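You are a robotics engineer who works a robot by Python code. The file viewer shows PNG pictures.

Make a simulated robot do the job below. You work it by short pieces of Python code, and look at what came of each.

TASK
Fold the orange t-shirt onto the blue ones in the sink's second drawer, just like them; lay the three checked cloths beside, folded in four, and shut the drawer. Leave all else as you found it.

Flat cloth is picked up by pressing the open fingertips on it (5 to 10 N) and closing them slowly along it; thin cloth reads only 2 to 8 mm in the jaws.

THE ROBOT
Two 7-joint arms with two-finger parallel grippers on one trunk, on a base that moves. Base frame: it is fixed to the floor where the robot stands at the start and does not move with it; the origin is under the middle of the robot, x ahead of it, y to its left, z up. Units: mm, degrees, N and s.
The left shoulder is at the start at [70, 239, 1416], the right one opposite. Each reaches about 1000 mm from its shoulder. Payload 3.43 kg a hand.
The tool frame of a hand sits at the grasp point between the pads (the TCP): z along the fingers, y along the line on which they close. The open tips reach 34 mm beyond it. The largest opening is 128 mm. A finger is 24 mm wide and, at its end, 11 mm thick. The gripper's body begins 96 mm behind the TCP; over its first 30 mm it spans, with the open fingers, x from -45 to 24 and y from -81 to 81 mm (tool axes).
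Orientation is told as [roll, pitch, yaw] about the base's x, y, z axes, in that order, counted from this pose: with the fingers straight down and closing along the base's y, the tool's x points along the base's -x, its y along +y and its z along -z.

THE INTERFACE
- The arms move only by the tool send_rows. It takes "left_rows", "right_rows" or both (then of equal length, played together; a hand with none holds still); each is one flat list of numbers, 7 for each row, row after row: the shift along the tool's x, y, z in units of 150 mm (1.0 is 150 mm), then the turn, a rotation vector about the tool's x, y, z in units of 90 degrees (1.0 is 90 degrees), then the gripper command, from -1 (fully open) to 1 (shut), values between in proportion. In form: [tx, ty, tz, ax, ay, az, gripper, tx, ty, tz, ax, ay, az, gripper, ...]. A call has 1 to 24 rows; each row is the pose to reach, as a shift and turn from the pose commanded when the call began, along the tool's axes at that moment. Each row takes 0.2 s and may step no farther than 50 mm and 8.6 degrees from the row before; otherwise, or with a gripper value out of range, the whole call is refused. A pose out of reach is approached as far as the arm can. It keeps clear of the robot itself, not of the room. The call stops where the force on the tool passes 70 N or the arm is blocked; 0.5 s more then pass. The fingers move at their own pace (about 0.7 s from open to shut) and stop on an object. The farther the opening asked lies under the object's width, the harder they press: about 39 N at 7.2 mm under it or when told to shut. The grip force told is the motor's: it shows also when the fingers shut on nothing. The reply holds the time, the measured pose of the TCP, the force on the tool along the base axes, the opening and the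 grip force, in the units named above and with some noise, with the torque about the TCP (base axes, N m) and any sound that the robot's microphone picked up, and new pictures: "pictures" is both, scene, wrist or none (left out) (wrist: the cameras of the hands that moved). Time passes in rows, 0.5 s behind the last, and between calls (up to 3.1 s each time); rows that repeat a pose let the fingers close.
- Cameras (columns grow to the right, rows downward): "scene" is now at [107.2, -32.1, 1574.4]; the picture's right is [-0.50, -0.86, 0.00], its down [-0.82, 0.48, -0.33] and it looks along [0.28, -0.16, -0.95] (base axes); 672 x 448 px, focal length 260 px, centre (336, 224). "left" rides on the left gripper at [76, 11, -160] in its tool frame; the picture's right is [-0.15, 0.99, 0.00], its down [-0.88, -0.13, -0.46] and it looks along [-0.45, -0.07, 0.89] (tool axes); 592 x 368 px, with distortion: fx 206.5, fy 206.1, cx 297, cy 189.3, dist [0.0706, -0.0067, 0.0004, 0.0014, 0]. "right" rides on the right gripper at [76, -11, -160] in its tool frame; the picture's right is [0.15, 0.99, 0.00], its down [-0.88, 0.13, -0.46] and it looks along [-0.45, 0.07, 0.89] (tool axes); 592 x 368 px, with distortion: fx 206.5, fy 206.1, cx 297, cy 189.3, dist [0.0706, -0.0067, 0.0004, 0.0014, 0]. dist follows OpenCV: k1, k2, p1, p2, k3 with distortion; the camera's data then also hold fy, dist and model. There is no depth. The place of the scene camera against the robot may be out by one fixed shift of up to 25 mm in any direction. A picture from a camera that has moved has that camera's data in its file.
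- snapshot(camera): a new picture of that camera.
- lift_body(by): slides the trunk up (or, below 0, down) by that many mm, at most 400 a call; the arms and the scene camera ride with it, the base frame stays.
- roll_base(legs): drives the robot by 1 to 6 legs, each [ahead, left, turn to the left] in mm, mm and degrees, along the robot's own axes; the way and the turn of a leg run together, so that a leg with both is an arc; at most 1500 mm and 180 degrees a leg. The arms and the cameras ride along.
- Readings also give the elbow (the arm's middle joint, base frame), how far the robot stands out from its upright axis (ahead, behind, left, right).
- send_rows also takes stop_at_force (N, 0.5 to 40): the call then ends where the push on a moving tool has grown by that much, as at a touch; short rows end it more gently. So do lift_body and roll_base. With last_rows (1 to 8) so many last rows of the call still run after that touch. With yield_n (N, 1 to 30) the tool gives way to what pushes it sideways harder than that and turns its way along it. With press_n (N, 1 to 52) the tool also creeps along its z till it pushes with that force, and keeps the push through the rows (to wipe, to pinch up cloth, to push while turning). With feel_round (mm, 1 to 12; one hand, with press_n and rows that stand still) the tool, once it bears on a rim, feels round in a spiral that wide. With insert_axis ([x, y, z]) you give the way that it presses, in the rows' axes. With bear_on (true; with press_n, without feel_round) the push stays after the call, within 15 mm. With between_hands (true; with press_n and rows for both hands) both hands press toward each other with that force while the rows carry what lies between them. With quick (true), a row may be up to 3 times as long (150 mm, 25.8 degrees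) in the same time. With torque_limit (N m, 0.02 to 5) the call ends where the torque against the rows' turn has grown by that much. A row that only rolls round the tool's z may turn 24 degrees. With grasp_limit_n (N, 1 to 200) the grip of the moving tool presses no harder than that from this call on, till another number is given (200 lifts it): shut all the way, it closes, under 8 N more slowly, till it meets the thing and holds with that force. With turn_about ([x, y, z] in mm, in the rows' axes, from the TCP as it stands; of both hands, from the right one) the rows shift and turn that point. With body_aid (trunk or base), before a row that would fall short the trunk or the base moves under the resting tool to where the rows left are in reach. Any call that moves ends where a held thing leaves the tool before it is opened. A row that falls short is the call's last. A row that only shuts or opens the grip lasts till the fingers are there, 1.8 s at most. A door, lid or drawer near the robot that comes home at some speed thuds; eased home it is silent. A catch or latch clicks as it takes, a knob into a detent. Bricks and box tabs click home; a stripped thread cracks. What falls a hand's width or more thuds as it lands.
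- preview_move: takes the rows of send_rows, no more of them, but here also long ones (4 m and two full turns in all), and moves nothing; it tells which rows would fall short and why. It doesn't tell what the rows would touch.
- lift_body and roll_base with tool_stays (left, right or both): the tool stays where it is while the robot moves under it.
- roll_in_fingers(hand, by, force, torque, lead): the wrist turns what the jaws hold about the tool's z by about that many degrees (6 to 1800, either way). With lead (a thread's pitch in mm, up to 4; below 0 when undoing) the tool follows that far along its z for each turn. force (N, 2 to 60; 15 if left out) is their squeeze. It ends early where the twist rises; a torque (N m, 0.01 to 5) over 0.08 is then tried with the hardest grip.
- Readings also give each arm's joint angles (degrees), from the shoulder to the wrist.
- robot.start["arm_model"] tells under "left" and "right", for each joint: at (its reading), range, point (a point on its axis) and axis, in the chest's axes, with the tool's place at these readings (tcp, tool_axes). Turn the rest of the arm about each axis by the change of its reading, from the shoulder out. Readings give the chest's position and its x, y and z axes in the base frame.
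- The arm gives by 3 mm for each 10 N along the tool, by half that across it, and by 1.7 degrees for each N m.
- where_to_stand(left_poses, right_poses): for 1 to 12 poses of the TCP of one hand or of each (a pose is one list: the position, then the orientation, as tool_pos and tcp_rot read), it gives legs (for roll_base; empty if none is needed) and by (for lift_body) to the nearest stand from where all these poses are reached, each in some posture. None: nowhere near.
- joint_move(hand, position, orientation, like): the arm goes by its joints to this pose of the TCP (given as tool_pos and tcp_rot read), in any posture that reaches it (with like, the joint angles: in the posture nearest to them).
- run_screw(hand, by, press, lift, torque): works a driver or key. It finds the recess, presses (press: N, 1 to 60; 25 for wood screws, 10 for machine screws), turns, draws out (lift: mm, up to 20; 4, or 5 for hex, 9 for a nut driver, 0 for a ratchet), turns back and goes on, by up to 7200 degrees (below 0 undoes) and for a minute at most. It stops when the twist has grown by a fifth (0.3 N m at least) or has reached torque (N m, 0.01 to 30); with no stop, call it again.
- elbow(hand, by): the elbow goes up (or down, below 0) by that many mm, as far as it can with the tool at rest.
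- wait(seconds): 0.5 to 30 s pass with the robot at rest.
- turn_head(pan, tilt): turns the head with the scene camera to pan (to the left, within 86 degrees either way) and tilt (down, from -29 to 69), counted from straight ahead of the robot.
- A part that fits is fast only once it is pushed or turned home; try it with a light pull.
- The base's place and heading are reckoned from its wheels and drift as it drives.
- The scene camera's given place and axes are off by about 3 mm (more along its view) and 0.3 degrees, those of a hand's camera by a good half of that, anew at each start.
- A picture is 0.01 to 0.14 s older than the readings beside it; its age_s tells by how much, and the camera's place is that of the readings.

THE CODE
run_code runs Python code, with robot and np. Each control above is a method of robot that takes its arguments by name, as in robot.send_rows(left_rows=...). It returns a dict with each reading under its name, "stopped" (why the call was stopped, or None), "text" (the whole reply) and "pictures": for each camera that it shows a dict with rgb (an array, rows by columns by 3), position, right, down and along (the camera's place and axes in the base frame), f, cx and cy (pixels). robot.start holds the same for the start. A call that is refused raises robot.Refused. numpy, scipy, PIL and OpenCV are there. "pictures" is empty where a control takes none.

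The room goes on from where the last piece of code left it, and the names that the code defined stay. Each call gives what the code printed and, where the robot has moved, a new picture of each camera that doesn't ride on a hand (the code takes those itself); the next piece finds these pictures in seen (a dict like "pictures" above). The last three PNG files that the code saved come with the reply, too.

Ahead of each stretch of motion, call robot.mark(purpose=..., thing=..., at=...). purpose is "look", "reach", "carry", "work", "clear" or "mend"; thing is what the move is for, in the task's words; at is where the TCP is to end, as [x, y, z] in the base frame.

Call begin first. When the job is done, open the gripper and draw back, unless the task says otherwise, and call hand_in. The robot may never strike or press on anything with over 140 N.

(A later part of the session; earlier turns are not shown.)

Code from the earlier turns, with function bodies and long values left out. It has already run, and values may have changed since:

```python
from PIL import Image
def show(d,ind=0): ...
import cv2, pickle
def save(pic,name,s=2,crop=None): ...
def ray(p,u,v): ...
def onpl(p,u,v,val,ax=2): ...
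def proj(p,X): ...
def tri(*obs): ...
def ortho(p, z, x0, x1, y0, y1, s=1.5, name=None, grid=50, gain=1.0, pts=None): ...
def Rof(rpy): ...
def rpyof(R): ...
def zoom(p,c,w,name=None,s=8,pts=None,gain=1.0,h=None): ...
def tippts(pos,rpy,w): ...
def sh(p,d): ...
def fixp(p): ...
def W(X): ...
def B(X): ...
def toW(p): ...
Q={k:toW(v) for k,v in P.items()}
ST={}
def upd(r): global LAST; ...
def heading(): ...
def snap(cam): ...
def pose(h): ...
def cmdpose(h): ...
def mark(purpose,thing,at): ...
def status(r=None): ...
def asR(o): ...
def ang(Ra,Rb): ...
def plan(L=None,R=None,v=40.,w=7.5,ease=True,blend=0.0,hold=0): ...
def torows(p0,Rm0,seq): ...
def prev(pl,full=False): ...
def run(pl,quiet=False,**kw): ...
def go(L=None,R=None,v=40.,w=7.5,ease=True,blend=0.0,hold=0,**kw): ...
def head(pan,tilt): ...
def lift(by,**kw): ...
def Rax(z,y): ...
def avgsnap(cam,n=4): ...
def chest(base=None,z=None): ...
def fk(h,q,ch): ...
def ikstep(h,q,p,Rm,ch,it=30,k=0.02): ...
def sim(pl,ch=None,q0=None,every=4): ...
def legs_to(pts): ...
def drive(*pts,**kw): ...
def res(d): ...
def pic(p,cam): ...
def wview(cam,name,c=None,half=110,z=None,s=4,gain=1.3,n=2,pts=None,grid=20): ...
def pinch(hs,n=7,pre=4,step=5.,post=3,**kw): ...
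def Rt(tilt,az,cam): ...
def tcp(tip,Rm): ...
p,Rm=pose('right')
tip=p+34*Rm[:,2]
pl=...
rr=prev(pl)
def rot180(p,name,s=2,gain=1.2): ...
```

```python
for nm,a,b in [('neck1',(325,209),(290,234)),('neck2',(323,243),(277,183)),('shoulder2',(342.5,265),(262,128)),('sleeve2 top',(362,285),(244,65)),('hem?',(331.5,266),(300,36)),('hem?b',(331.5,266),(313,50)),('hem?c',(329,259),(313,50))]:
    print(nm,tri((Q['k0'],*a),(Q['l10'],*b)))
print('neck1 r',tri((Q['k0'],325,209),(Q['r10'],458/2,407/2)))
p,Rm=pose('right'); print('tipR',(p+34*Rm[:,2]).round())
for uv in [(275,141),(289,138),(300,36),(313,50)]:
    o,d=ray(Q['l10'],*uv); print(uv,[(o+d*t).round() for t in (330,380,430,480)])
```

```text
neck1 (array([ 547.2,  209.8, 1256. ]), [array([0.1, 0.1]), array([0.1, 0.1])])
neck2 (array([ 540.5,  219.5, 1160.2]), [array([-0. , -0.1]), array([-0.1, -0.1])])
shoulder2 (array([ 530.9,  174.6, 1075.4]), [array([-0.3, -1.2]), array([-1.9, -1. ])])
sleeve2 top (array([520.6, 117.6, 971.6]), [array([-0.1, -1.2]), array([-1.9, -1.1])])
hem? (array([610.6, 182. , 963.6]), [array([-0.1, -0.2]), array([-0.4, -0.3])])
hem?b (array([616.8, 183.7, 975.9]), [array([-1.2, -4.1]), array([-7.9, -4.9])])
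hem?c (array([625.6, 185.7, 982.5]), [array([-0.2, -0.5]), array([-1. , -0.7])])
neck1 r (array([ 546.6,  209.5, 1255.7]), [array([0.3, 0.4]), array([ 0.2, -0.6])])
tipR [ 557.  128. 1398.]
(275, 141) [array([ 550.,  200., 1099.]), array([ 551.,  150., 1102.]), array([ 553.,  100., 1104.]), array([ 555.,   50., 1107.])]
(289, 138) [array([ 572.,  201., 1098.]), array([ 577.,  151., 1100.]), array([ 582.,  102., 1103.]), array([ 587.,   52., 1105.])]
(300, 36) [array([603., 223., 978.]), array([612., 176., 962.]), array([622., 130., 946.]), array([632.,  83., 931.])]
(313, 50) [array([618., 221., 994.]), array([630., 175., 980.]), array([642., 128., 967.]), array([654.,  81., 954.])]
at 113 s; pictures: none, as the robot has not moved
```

```python
RL=Rt(78,-88,92); TL=tcp([535,151,1086],RL)
pl=plan(L=[(TL-60*RL[:,2],RL,36),(TL,RL,36)],v=[35,18],blend=0.5); sim(pl,every=0)
mark('reach','orange t-shirt',TL); run(pl)
Q['l11']=avgsnap('left',2); zoom(Q['l11'],(296,140),200,'z1',s=4,h=200,gain=1.3)
Q['k1']=avgsnap('scene',3); zoom(Q['k1'],(345,250),100,'z0',s=8,gain=1.4,h=100)
```

```text
l 7 [ 534.  184. 1093.] err 0 0 elb [ 508.  747. 1203.] sw 453 [ 43  51 -77 119  18  -6  35]
  > left joints allow a turn about the tool's z of: [320.0, -210.0]
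L [ 533.8  184.7 1093.9] rpy [  1.1 -78.2 -88.7] w 36.4 gf 0.0 F [0.4 1.4 5.3] elb [ 502.  750. 1200.] q [ 41  51 -75 120  20  -7  33]
R [ 529.6  108.9 1410.1] rpy [  26.    67.7 -117.2] w 2.4 gf 7.8 F [ 1.1 -0.2 -1.2] elb [ 127. -262. 1577.] q [ 123   46 -117  132   30  -19 -109]
t 115.8 base [ 28. 359.] -24.5 chest z 1415.5
at 117 s; pictures: scene, z1.png, z0.png
```

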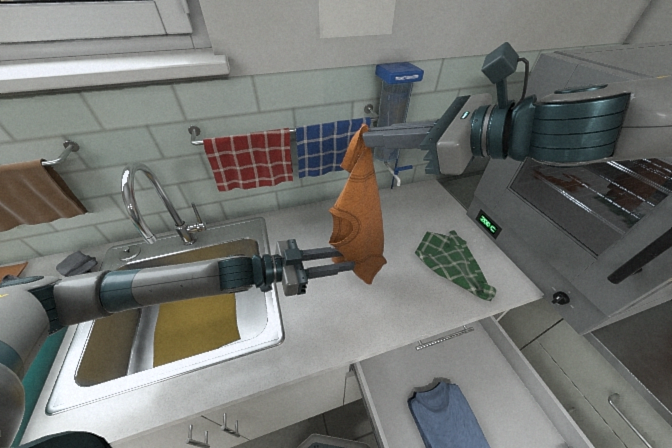

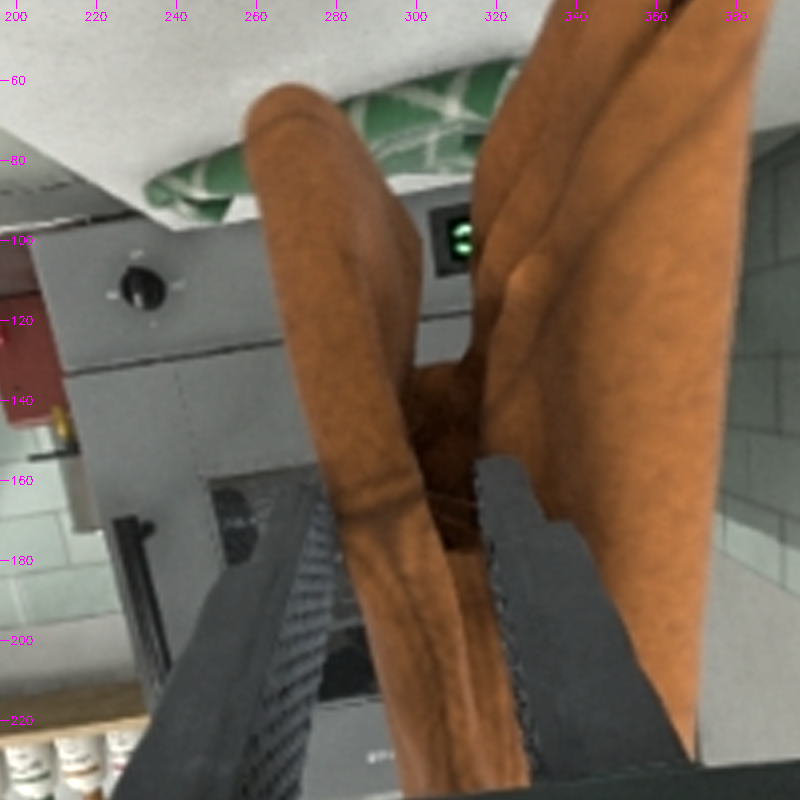

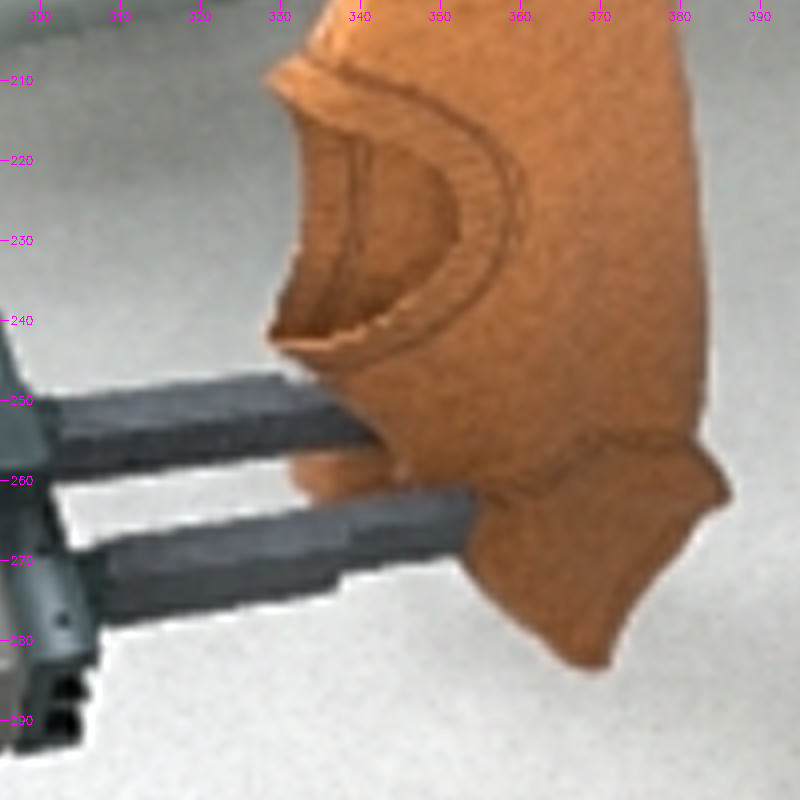

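```python
p,Rm=cmdpose('left'); p=p+7*Rm[:,2]
run({'left':[(p,Rm,36),(p,Rm,24),(p,Rm,12),(p,Rm,0),(p,Rm,0),(p,Rm,0)]})
def tips(): return [pose(h)[0]+34*pose(h)[1][:,2] for h in('left','right')]
print(tips(),np.linalg.norm(np.subtract(*tips())))
def way(*w): return [(tcp(t,Rm),Rm)+tuple(g) for t,Rm,*g in w]
pl=plan(L=way(([560,220,1170],Rt(66,-78,92)),([600,240,1310],Rt(48,-60,92))),R=way(([570,20,1390],Rt(62,32,405)),([600,-75,1295],Rt(50,30,405))),v=30,blend=0.8)
print([round(np.linalg.norm(a[0]+34*a[1][:,2]-b[0]-34*b[1][:,2])) for a,b in zip(pl['left'],pl['right'])])
sim(pl,every=4); rr=prev(pl)
```

```text
> left joints allow a turn about the tool's z of: [320.0, -210.0]
L [ 534.2  177.4 1093.1] rpy [  0.3 -78.1 -88. ] w 3.1 gf 11.7 F [0.  1.4 5.4] elb [ 505.  743. 1197.] q [ 42  50 -75 119  20  -7  33]
R [ 529.6  108.8 1410.1] rpy [  26.    67.7 -117.2] w 2.4 gf 7.2 F [ 0.9  0.  -1.1] elb [ 127. -262. 1577.] q [ 123   46 -117  132   30  -19 -109]
t 123.3 base [ 28. 359.] -24.5 chest z 1415.5
[array([ 535.50034193,  144.19330809, 1086.0891538 ]), array([ 555.81643285,  127.12042577, 1398.50420014])] 313.5400900068678
[306, 293, 287, 289, 289, 282, 276, 278, 288, 305, 315]
l 0 [ 536.  185. 1103.] err 0 0 elb [ 510.  749. 1207.] sw 441 [ 43  51 -76 121  20 -10  33]
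l 4 [ 555.  248. 1188.] err 0 0 elb [ 525.  795. 1303.] sw 355 [ 60  62 -79 136  30 -31  33]
l 8 [ 578.  259. 1293.] err 0 0 elb [ 566.  759. 1401.] sw 334 [ 86  58 -80 140  56 -58  28]
l 10 [ 587.  262. 1333.] err 0 0 elb [ 576.  739. 1439.] sw 345 [ 94  55 -79 138  64 -67  26]
r 0 [ 531.   97. 1410.] err 0 0 elb [ 122. -261. 1586.] sw 391 [ 125   46 -120  130   32  -16 -110]
r 4 [ 546.    4. 1401.] err 2 0 elb [  90. -226. 1661.] sw 446 [ 142   41 -145  120   35    3 -113]
r 5 [ 551.  -14. 1388.] err 6 1 elb [  94. -230. 1655.] sw 459 [ 140   42 -145  118    3    5  -82]
r 8 [ 569.  -63. 1341.] err 0 0 elb [ 112. -241. 1629.] sw 499 [ 135   42 -145  110  -23   12  -60]
r 10 [ 577.  -88. 1317.] err 0 0 elb [ 124. -243. 1617.] sw 520 [ 132   42 -145  106  -26   15  -60]
every row is in reach
at 123 s; pictures: scene
```

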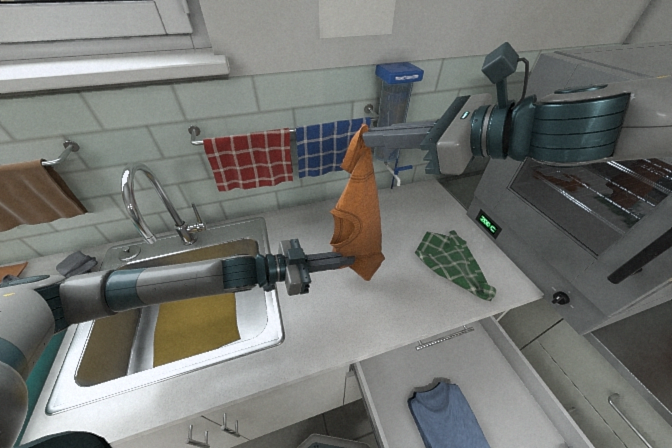

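```python
mark('work','orange t-shirt',[587,262,1333])
r=upd(robot.elbow(hand='right',by=-230)); status(r)
pl=plan(L=way(([560,220,1170],Rt(66,-78,92)),([600,240,1310],Rt(50,-60,92))),R=way(([570,20,1390],Rt(62,32,405)),([600,-75,1295],Rt(52,30,405))),v=30,blend=0.8)
sim(pl,every=4); rr=prev(pl)
if 'every row' in rr['text']: run(pl)
```

```text
L [ 534.4  177.7 1092.4] rpy [  0.3 -78.1 -88. ] w 3.1 gf 11.8 F [0.8 1.6 5.3] elb [ 504.  743. 1198.] q [ 42  50 -75 119  20  -7  33]
R [ 529.6  108.7 1410.3] rpy [  25.9   67.7 -117.3] w 2.4 gf 7.5 F [ 0.8  0.4 -0.7] elb [ 174. -272. 1350.] q [  75   44  -57  132   64  -52 -158]
t 125.8 base [ 28. 359.] -24.5 chest z 1416.4
l 0 [ 537.  185. 1102.] err 0 0 elb [ 509.  749. 1207.] sw 442 [ 43  51 -76 121  20 -10  33]
l 4 [ 554.  248. 1188.] err 0 0 elb [ 525.  795. 1303.] sw 355 [ 59  62 -79 136  30 -30  33]
l 8 [ 578.  259. 1292.] err 0 0 elb [ 564.  763. 1396.] sw 330 [ 84  59 -79 141  53 -57  29]
l 10 [ 587.  263. 1332.] err 0 0 elb [ 574.  744. 1433.] sw 338 [ 92  56 -79 139  61 -66  27]
r 0 [ 531.   97. 1410.] err 0 0 elb [ 166. -276. 1356.] sw 391 [  76   45  -57  130   67  -50 -161]
r 4 [ 546.    4. 1401.] err 1 6 elb [  86. -288. 1542.] sw 443 [ 119   54 -112  121   90  -22 -170]
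r 8 [ 568.  -64. 1340.] err 2 23 elb [ 104. -302. 1402.] sw 492 [  85   55  -74  111   90  -48 -170]
r 10 [ 577.  -88. 1316.] err 2 28 elb [ 109. -300. 1382.] sw 512 [  80   54  -69  107   90  -52 -170]
every row is in reach
  > left joints allow a turn about the tool's z of: [240.0, -150.0]
  > right joints allow a turn about the tool's z of: [240.0, -150.0]
L [ 586.6  262.5 1333.4] rpy [ 29.1 -42.2 -99.8] w 3.1 gf 11.2 F [ 0.6 -2.3  2.8] elb [ 570.  746. 1442.] q [ 95  56 -80 140  62 -65  27]
R [ 576.4  -87.7 1316. ] rpy [  18.1   49.5 -126.6] w 2.4 gf 7.6 F [ 0.7  1.7 -0.1] elb [ 119. -242. 1622.] q [ 133   42 -148  107  -14   13  -72]
t 130.9 base [ 28. 359.] -24.5 chest z 1415.0
at 131 s; pictures: scene
```

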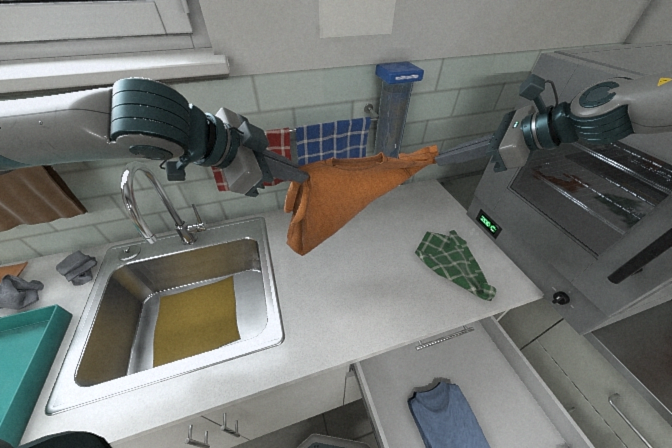

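```python
Q['m0']=avgsnap('scene',4); zoom(Q['m0'],(370,225),240,'z0',s=4.5,gain=1.3,h=180)
Q['l12']=avgsnap('left',2); rot180(Q['l12'],'z1')
Q['r12']=avgsnap('right',2); save(Q['r12'],'z2'); print(tips())
```

```text
[array([ 599.49408316,  240.06041551, 1311.39198772]), array([ 599.56488945,  -74.24944794, 1295.01144005])]
at 132 s; pictures: z0.png, z1.png, z2.png
```

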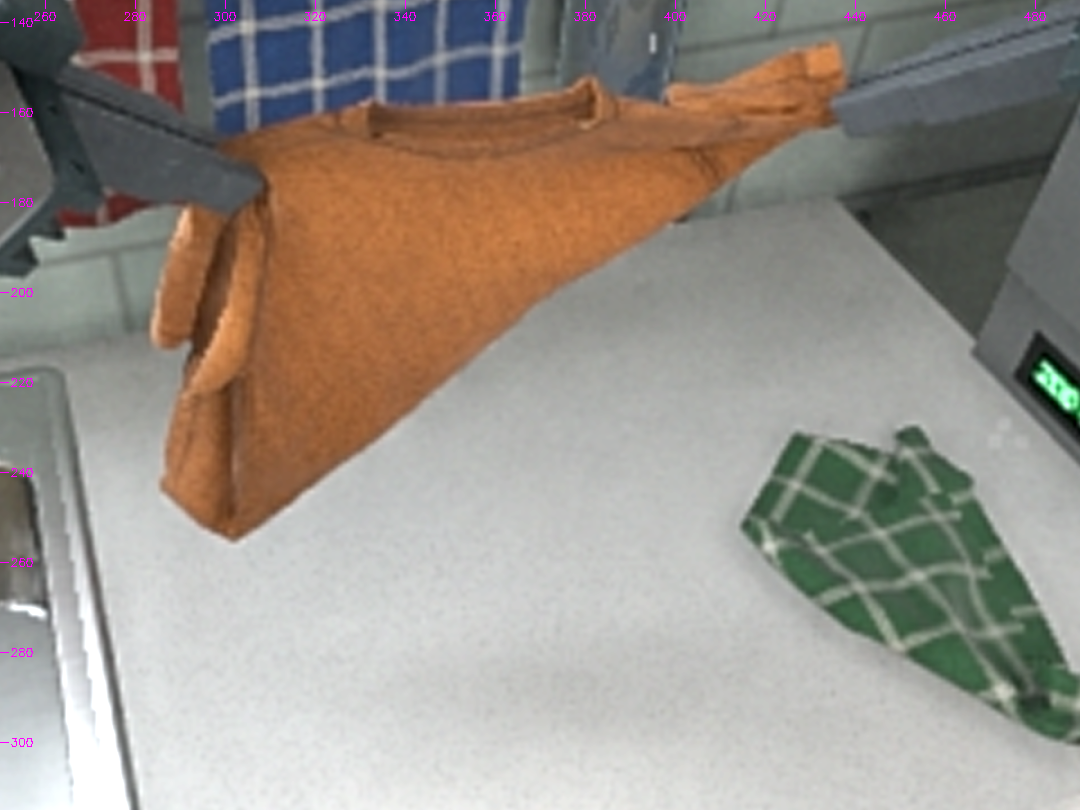

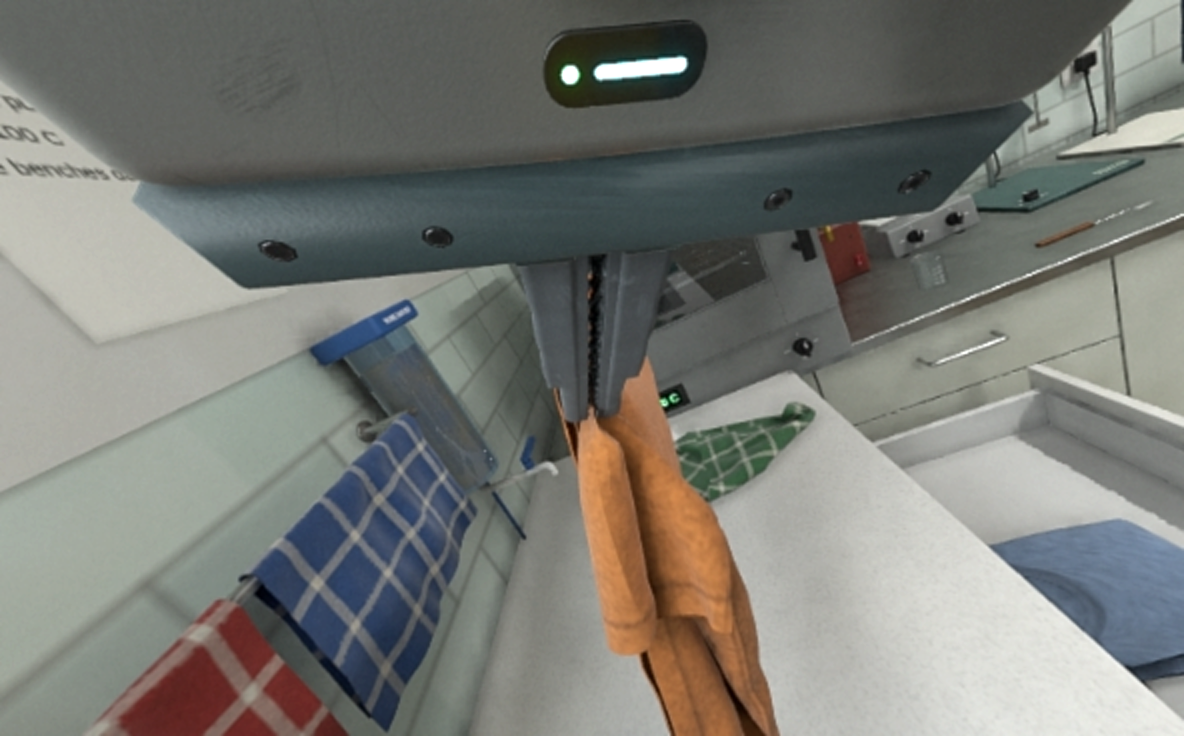

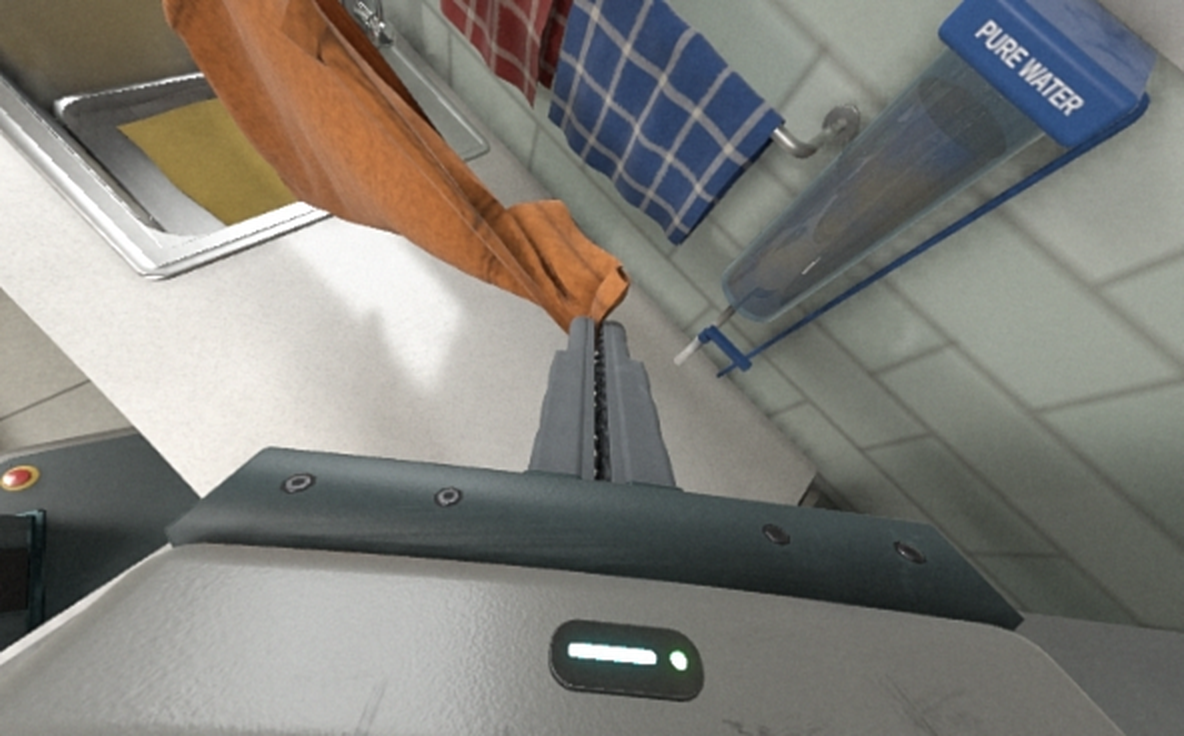

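```python
im=zoom(Q['l12'],(285,110),140,None,s=5,gain=1.3,h=220); Image.fromarray(im[::-1,::-1]).save('z0.png')
zoom(Q['r12'],(210,95),260,'z1',s=4.5,gain=1.3,h=190)
```

```text
at 132 s; pictures: z0.png, z1.png
```

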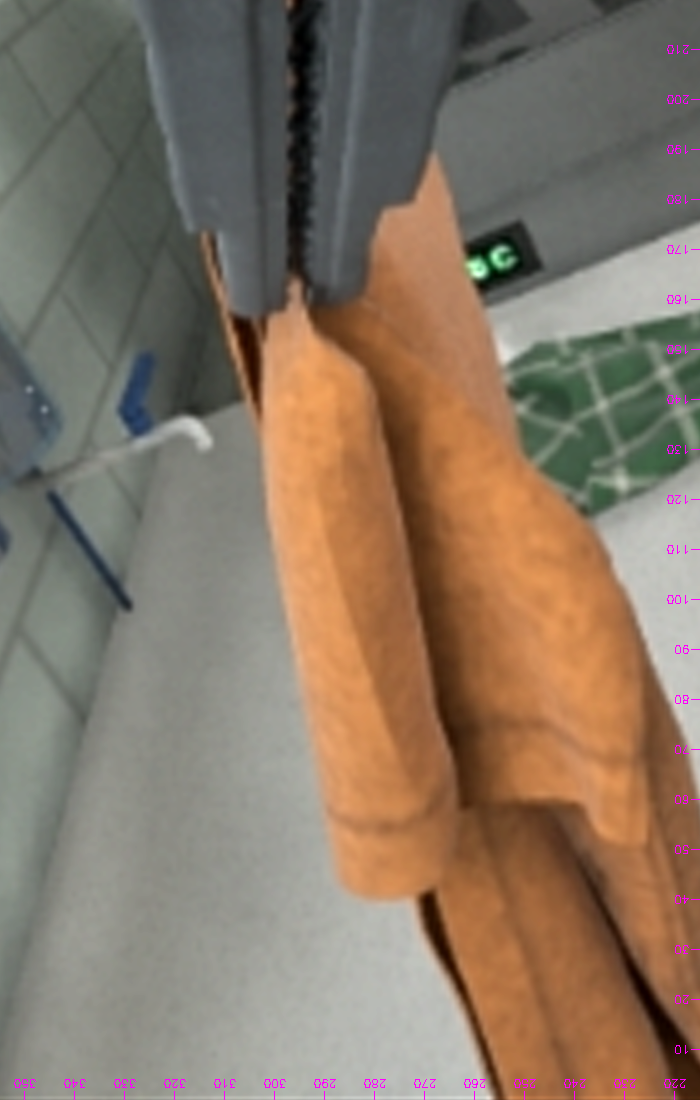

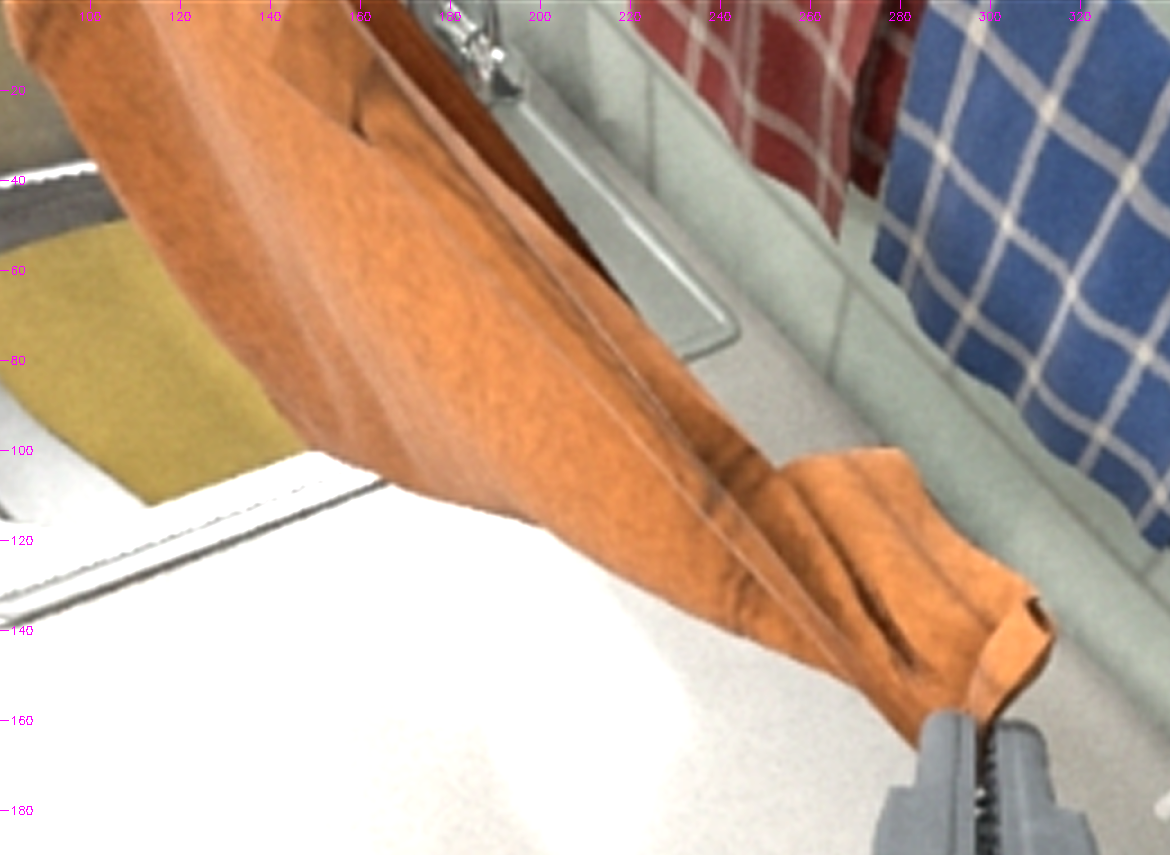

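```python
mark('mend','orange t-shirt',[577,-106,1317])
go(R=way(([600,-92,1295],Rt(52,30,390))),v=6,hold=2)
print(tips())
```

```text
> right joints allow a turn about the tool's z of: [230.0, -160.0]
L [ 586.7  261.5 1333.3] rpy [ 29.1 -42.3 -99.8] w 3.1 gf 11.7 F [ 0.1 -4.4  2.1] elb [ 570.  746. 1442.] q [ 94  56 -80 140  62 -65  28]
R [ 577.  -104.6 1315.2] rpy [   0.    51.9 -150. ] w 2.7 gf 7.8 F [ 1.1  4.3 -0.4] elb [ 115. -247. 1618.] q [ 133   42 -148  105  -13   14  -60]
t 133.4 base [ 28. 359.] -24.5 chest z 1415.6
[array([ 599.62326596,  239.03184691, 1311.32685039]), array([ 600.19977817,  -91.17770518, 1294.22078025])]
at 134 s; pictures: scene
```

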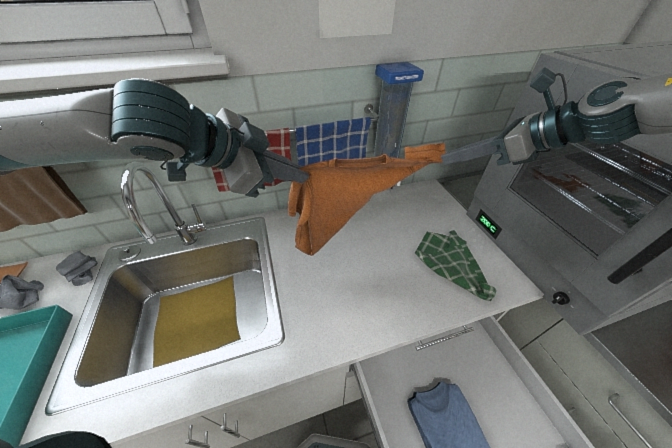

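```python
go(R=way(([600,-114,1295],Rt(52,30,380))),v=6,stop_at_force=5)
print(tips())
```

```text
> right joints allow a turn about the tool's z of: [220.0, -160.0]
L [ 586.7  260.3 1333.3] rpy [  29.2  -42.4 -100. ] w 3.1 gf 11.3 F [ 0.5 -7.6  1.5] elb [ 571.  745. 1442.] q [ 94  56 -80 140  62 -65  28]
R [ 576.8 -126.  1316.3] rpy [ -13.    51.3 -166.4] w 3.7 gf 11.2 F [0.3 6.9 0.6] elb [ 107. -256. 1606.] q [ 132   45 -147  103  -13   18  -51]
t 135.6 base [ 28. 359.] -24.5 chest z 1415.9
[array([ 599.55706686,  237.74340321, 1311.38312502]), array([ 600.16560677, -112.46679468, 1295.58659726])]
at 136 s; pictures: scene
```

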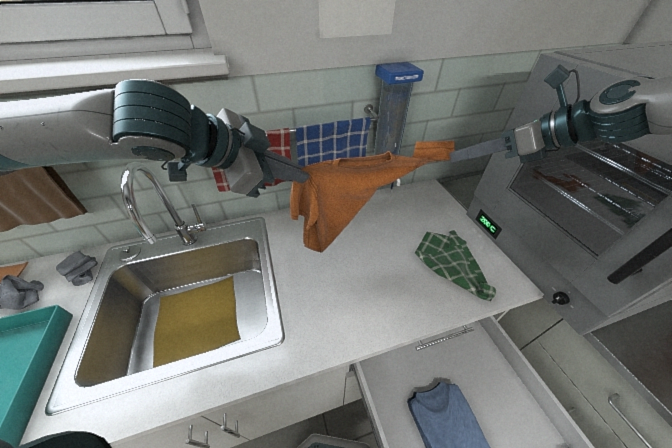

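```python
mark('mend','orange t-shirt',[534,205,1097])
pl=plan(L=way(([600,235,1305],Rt(52,-62,92)),([560,220,1170],Rt(66,-78,92)),([535,150,1088],Rt(78,-88,92))),R=way(([598,-70,1305],Rt(54,30,385)),([570,20,1390],Rt(62,32,398)),([557,128,1398],Rt(70,35,405))),v=30,blend=0.8)
run(pl,quiet=True)
p,Rm=cmdpose('left'); go(L=[(p,Rm,28),(p-25*Rm[:,2],Rm,30)],v=15,hold=2)
```

```text
> left joints allow a turn about the tool's z of: [320.0, -210.0]
L [ 534.2  208.3 1100.1] rpy [  0.5 -78.1 -88.1] w 29.9 gf 0.1 F [0.1 1.  5.1] elb [ 498.  772. 1216.] q [ 42  54 -76 122  17  -5  37]
R [ 532.1  109.7 1407.7] rpy [  25.8   67.4 -117.4] w 2.4 gf 7.4 F [ 1.4 -0.7 -1.3] elb [ 130. -213. 1661.] q [ 137   37 -137  132  -20  -17  -53]
t 145.1 base [ 28. 359.] -24.5 chest z 1415.3
at 145 s; pictures: scene
```

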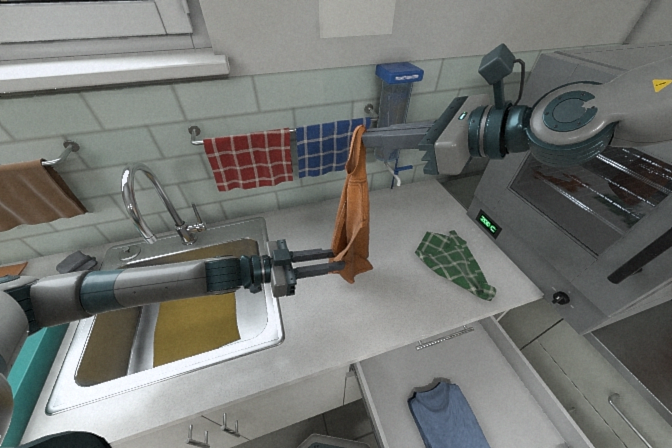

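```python
Q['l13']=avgsnap('left',3); zoom(Q['l13'],(296,140),200,'z1',s=4.5,h=220,gain=1.5)
Q['k2']=avgsnap('scene',3); zoom(Q['k2'],(345,240),110,'z0',s=8,gain=1.4,h=110); print(tips())
```

```text
[array([ 535.56915276,  175.08265622, 1093.08932465]), array([ 558.2739071 ,  128.01361184, 1395.93639805])]
at 146 s; pictures: z1.png, z0.png
```

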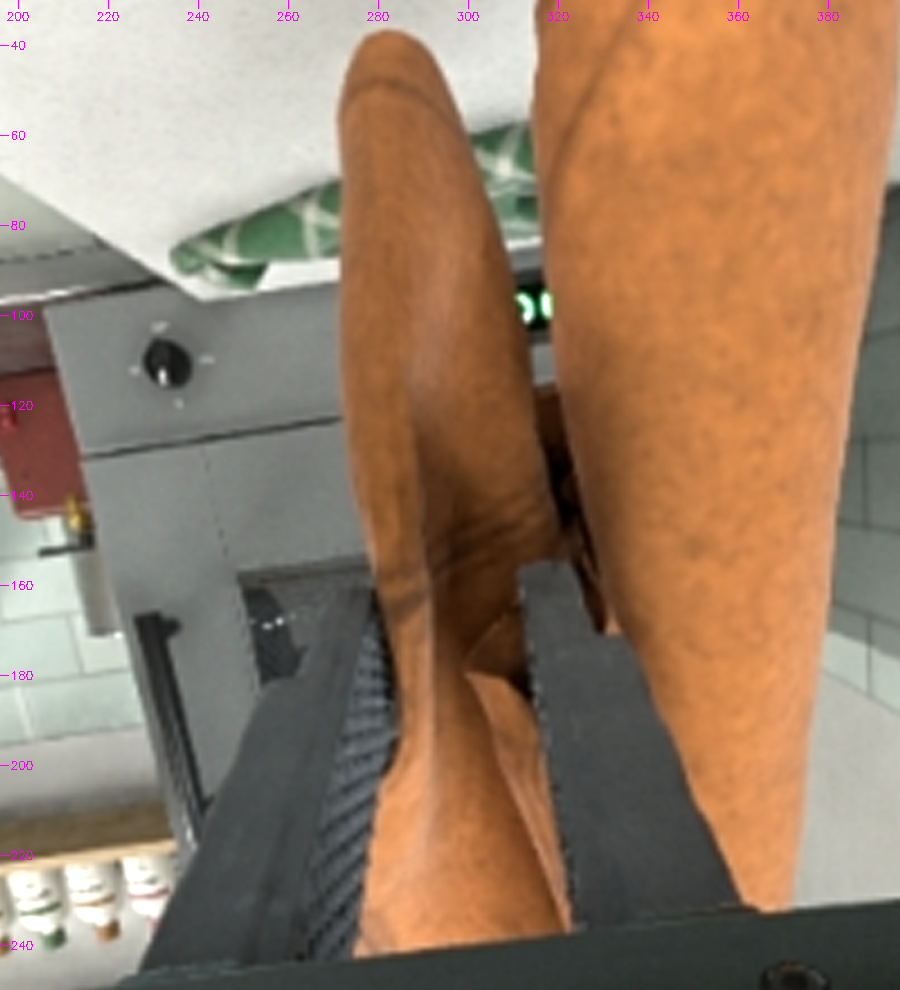

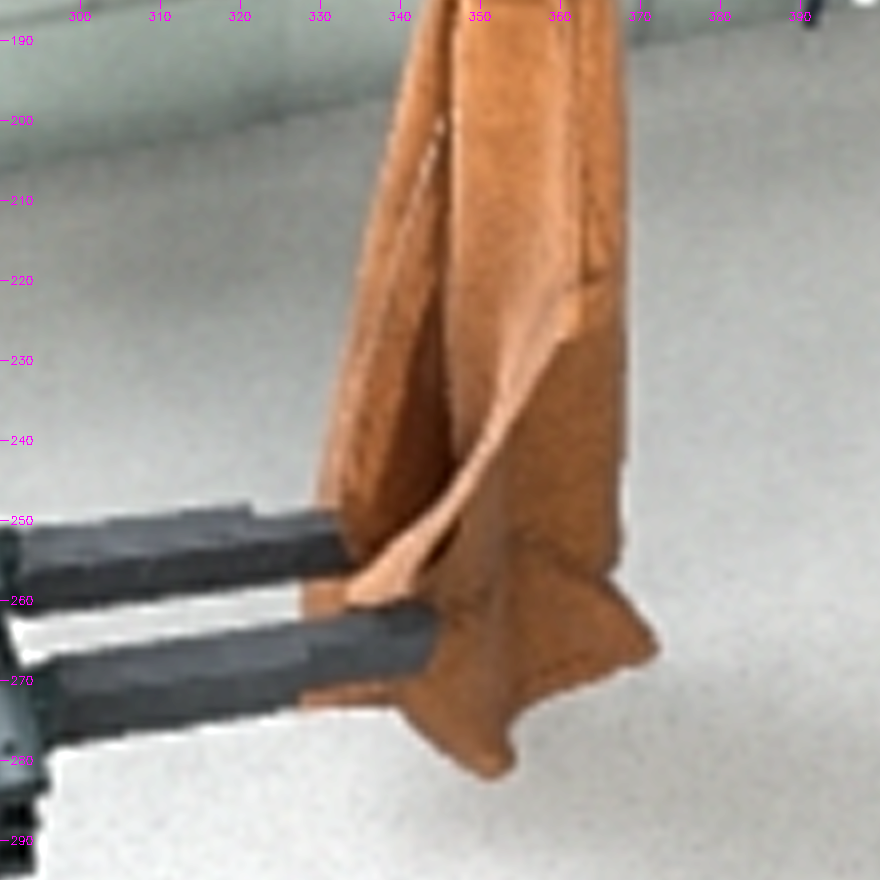

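```python
p,Rm=cmdpose('left')
run({'left':[(p+[-6,1,0],Rm,22),(p+[-13,3,0],Rm,12),(p+[-18,3,0],Rm,0),(p+[-18,3,0],Rm,0),(p+[-18,3,0],Rm,0)]})
mark('work','orange t-shirt',[587,262,1333])
pl=plan(L=way(([545,235,1170],Rt(66,-78,92)),([600,245,1315],Rt(50,-60,92))),R=way(([570,20,1385],Rt(62,32,392)),([600,-85,1295],Rt(52,30,365))),v=30,blend=0.8)
print([round(np.linalg.norm(a[0]+34*a[1][:,2]-b[0]-34*b[1][:,2])) for a,b in zip(pl['left'],pl['right'])])
if ST['left_grip_width']>1.5: run(pl)
```

```text
> left joints allow a turn about the tool's z of: [310.0, -210.0]
L [ 517.1  210.8 1100.5] rpy [ -0.1 -78.  -87.5] w 3.4 gf 14.8 F [0.1 0.8 5.3] elb [ 489.  776. 1207.] q [ 39  54 -74 124  16  -7  36]
R [ 532.   109.9 1407.8] rpy [  25.9   67.4 -117.4] w 2.4 gf 6.6 F [ 1.3 -0.4 -1.1] elb [ 130. -213. 1661.] q [ 137   37 -137  132  -20  -17  -53]
t 147.1 base [ 28. 359.] -24.5 chest z 1415.3
[302, 294, 294, 298, 294, 288, 291, 301, 319, 331]
  > left joints allow a turn about the tool's z of: [230.0, -150.0]
  > right joints allow a turn about the tool's z of: [200.0, -190.0]
L [ 585.1  267.6 1338.1] rpy [  29.5  -42.3 -100. ] w 3.4 gf 14.3 F [ 0.6 -5.1  2.3] elb [ 568.  750. 1439.] q [ 94  57 -78 140  63 -66  27]
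R [ 576.6  -97.5 1315.2] rpy [-28.5  45.6 173. ] w 3.1 gf 8.1 F [1.  4.  0.3] elb [ 115. -248. 1616.] q [ 132   43 -147  106  -16   14  -31]
t 149.9 base [ 28. 359.] -24.5 chest z 1415.2
at 150 s; pictures: scene
```

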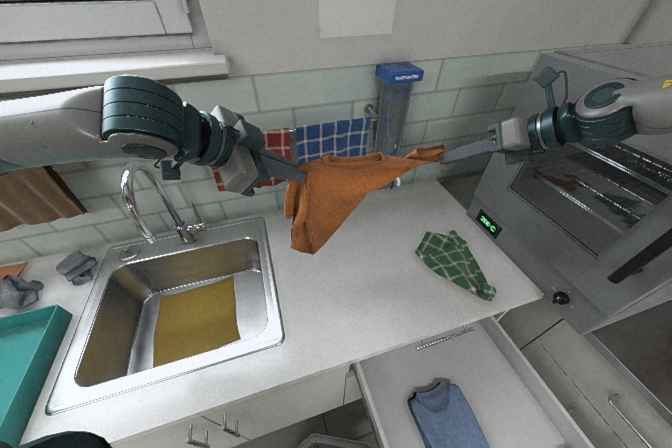

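```python
Q['m1']=avgsnap('scene',6); zoom(Q['m1'],(368,200),180,'z0',s=6.5,gain=1.3,h=130)
Q['l14']=avgsnap('left',4); im=zoom(Q['l14'],(285,115),140,None,s=5,gain=1.3,h=230); Image.fromarray(im[::-1,::-1]).save('z1.png')
Q['r14']=avgsnap('right',4); zoom(Q['r14'],(230,100),300,'z2',s=4,gain=1.3,h=200)
```

```text
at 151 s; pictures: z0.png, z1.png, z2.png
```

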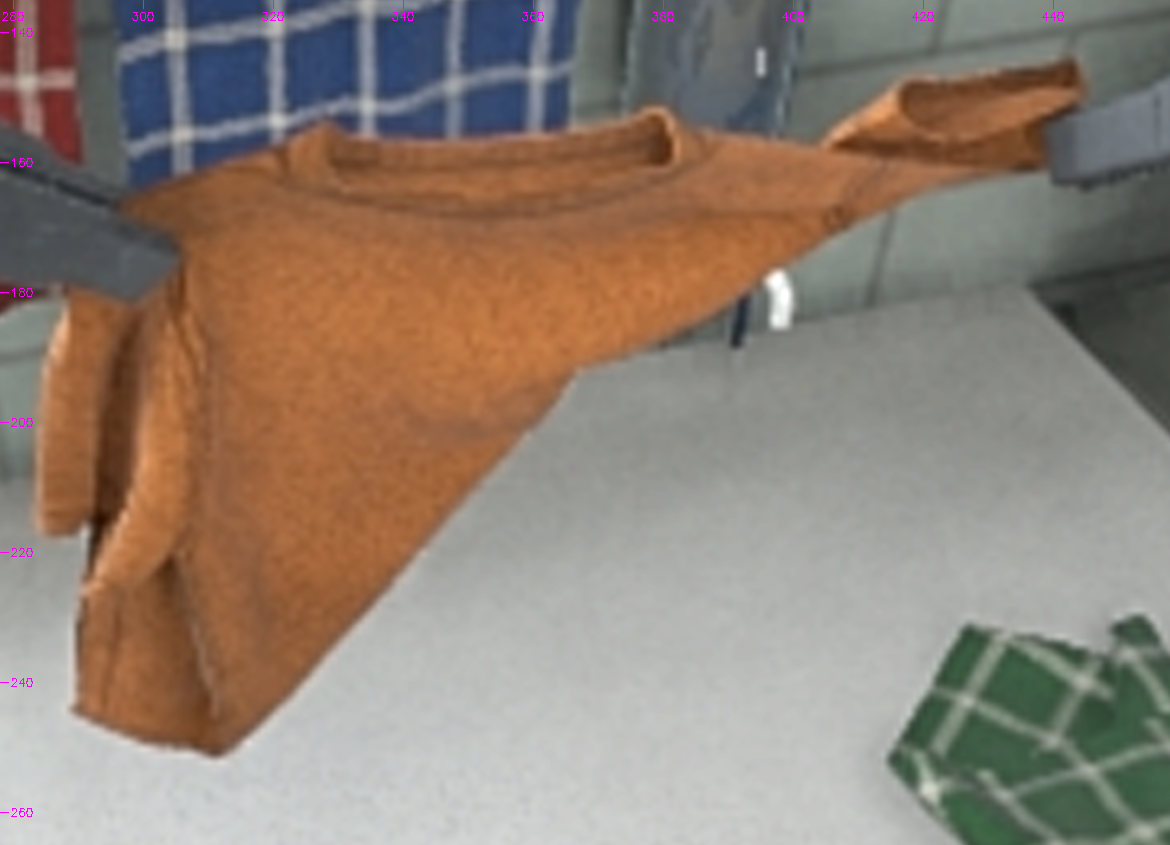

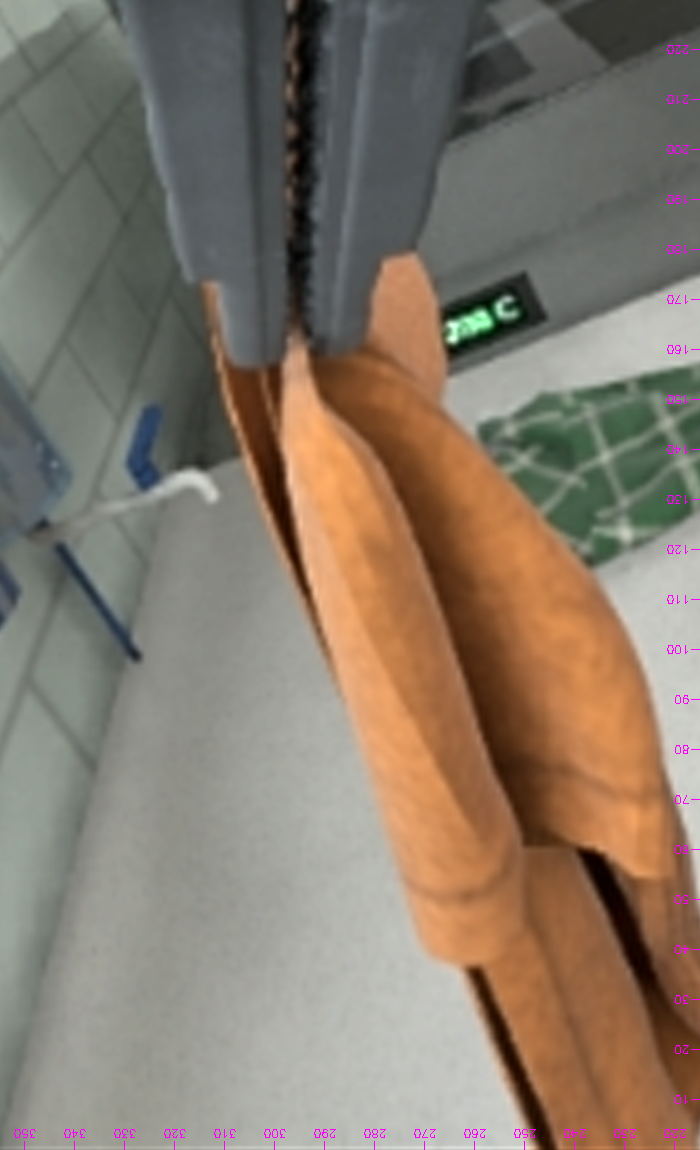

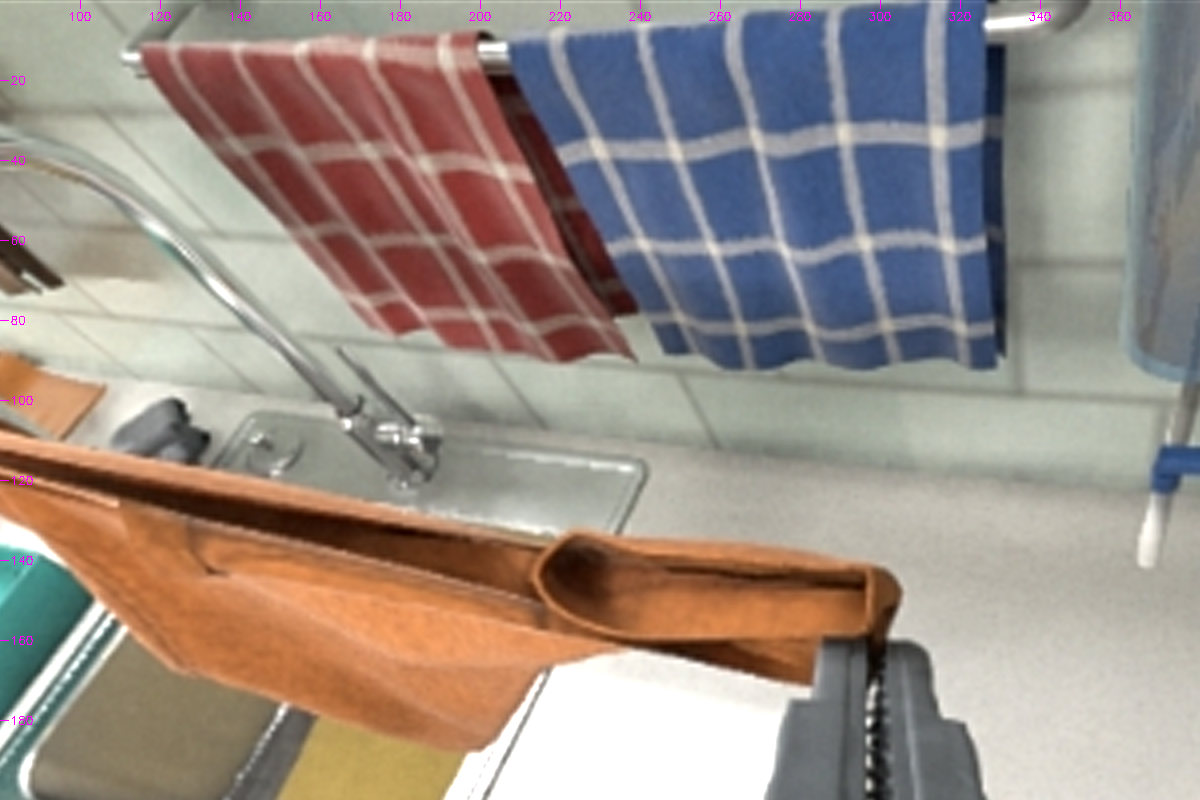

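```python
print([onpl(Q['k2'],335,256,z).round() for z in (1070,1090,1110)], tri((Q['k2'],335,256),(Q['l13'],300,180)))
mark('mend','orange t-shirt',[640,250,1338])
RLh=Rt(50,-60,92); RRh=Rt(52,30,365)
def two(c,d,dz=0,RL_=None,RR_=None,gl=None,gr=None):
    RL_=RLh if RL_ is None else RL_; RR_=RRh if RR_ is None else RR_
    c=np.array(c,float); return (tcp(c+[0,d/2,dz/2],RL_),RL_,gl),(tcp(c-[0,d/2,dz/2],RR_),RR_,gr)
seq=[two(c,d,15) for c,d in [([610,85,1310],305),([640,85,1320],280),([690,85,1340],280),([600,85,1310],280),([690,85,1340],280),([620,85,1315],280),([620,85,1315],280),([620,85,1315],280)]]
pl={'left':[(a[0],a[1],0.) for a,b in seq],'right':[(b[0],b[1],0.) for a,b in seq]}
run(pl,quick=True)
```

```text
[array([ 564.,  184., 1070.]), array([ 549.,  188., 1090.]), array([ 534.,  192., 1110.])] (array([ 539. ,  190.4, 1101.4]), [array([0.2, 0.4]), array([1. , 0.6])])
  > left joints allow a turn about the tool's z of: [230.0, -170.0]
  > right joints allow a turn about the tool's z of: [200.0, -190.0]
L [ 609.1  246.5 1343.2] rpy [ 29.3 -42.7 -99.3] w 3.4 gf 13.9 F [-0.   0.1  3. ] elb [ 577.  733. 1444.] q [ 95  54 -80 135  63 -64  26]
R [ 599.   -68.5 1327.4] rpy [-28.1  45.6 172.7] w 2.4 gf 7.0 F [ 1.2  0.1 -0.2] elb [ 139. -231. 1629.] q [ 132   38 -145  106  -20   12  -23]
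t 154.4 base [ 28. 359.] -24.5 chest z 1414.9
at 155 s; pictures: scene
```

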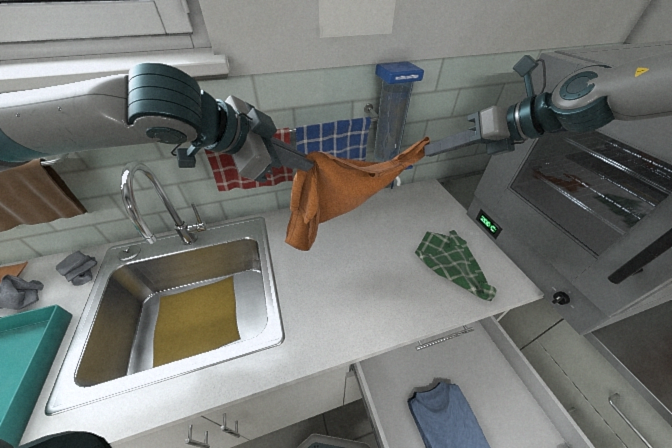

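```python
mark('mend','orange t-shirt',[535,280,1070])
pl=plan(L=way(([560,220,1170],Rt(66,-78,92)),([540,165,1100],Rt(78,-88,92))),R=way(([570,20,1390],Rt(62,32,380)),([557,128,1405],Rt(70,35,390))),v=30,blend=0.8)
run(pl,quiet=True)
p,Rm=cmdpose('left'); go(L=[(p,Rm,30),(p-60*Rm[:,2],Rm,36),([535,290,1075],Rm,36)],v=20,hold=3)
```

```text
> left joints allow a turn about the tool's z of: [290.0, -190.0]
L [ 535.   291.2 1076.2] rpy [ -0.1 -78.  -88.2] w 35.4 gf 0.2 F [1.3 0.5 5.2] elb [ 467.  832. 1251.] q [ 38  64 -77 121  20   7  31]
R [ 529.3  109.3 1418.1] rpy [ -14.7   69.4 -160.3] w 2.4 gf 7.0 F [ 1.1 -0.7 -1.3] elb [ 122. -207. 1672.] q [ 140   36 -138  131  -26  -16  -30]
t 161.0 base [ 28. 359.] -24.5 chest z 1415.3
at 161 s; pictures: scene
```

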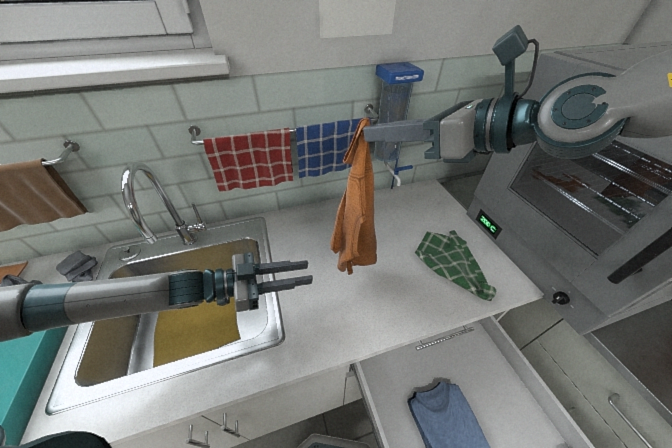

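```python
Q['l15']=avgsnap('left',4); zoom(Q['l15'],(296,135),200,'z1',s=4.5,h=240,gain=1.5)
Q['k3']=avgsnap('scene',4); zoom(Q['k3'],(350,210),110,'z0',s=6,gain=1.4,h=180); print(tips())
```

```text
[array([ 536.01429256,  257.9636274 , 1069.13101328]), array([ 555.33173617,  127.84016142, 1406.52894726])]
at 163 s; pictures: z1.png, z0.png
```

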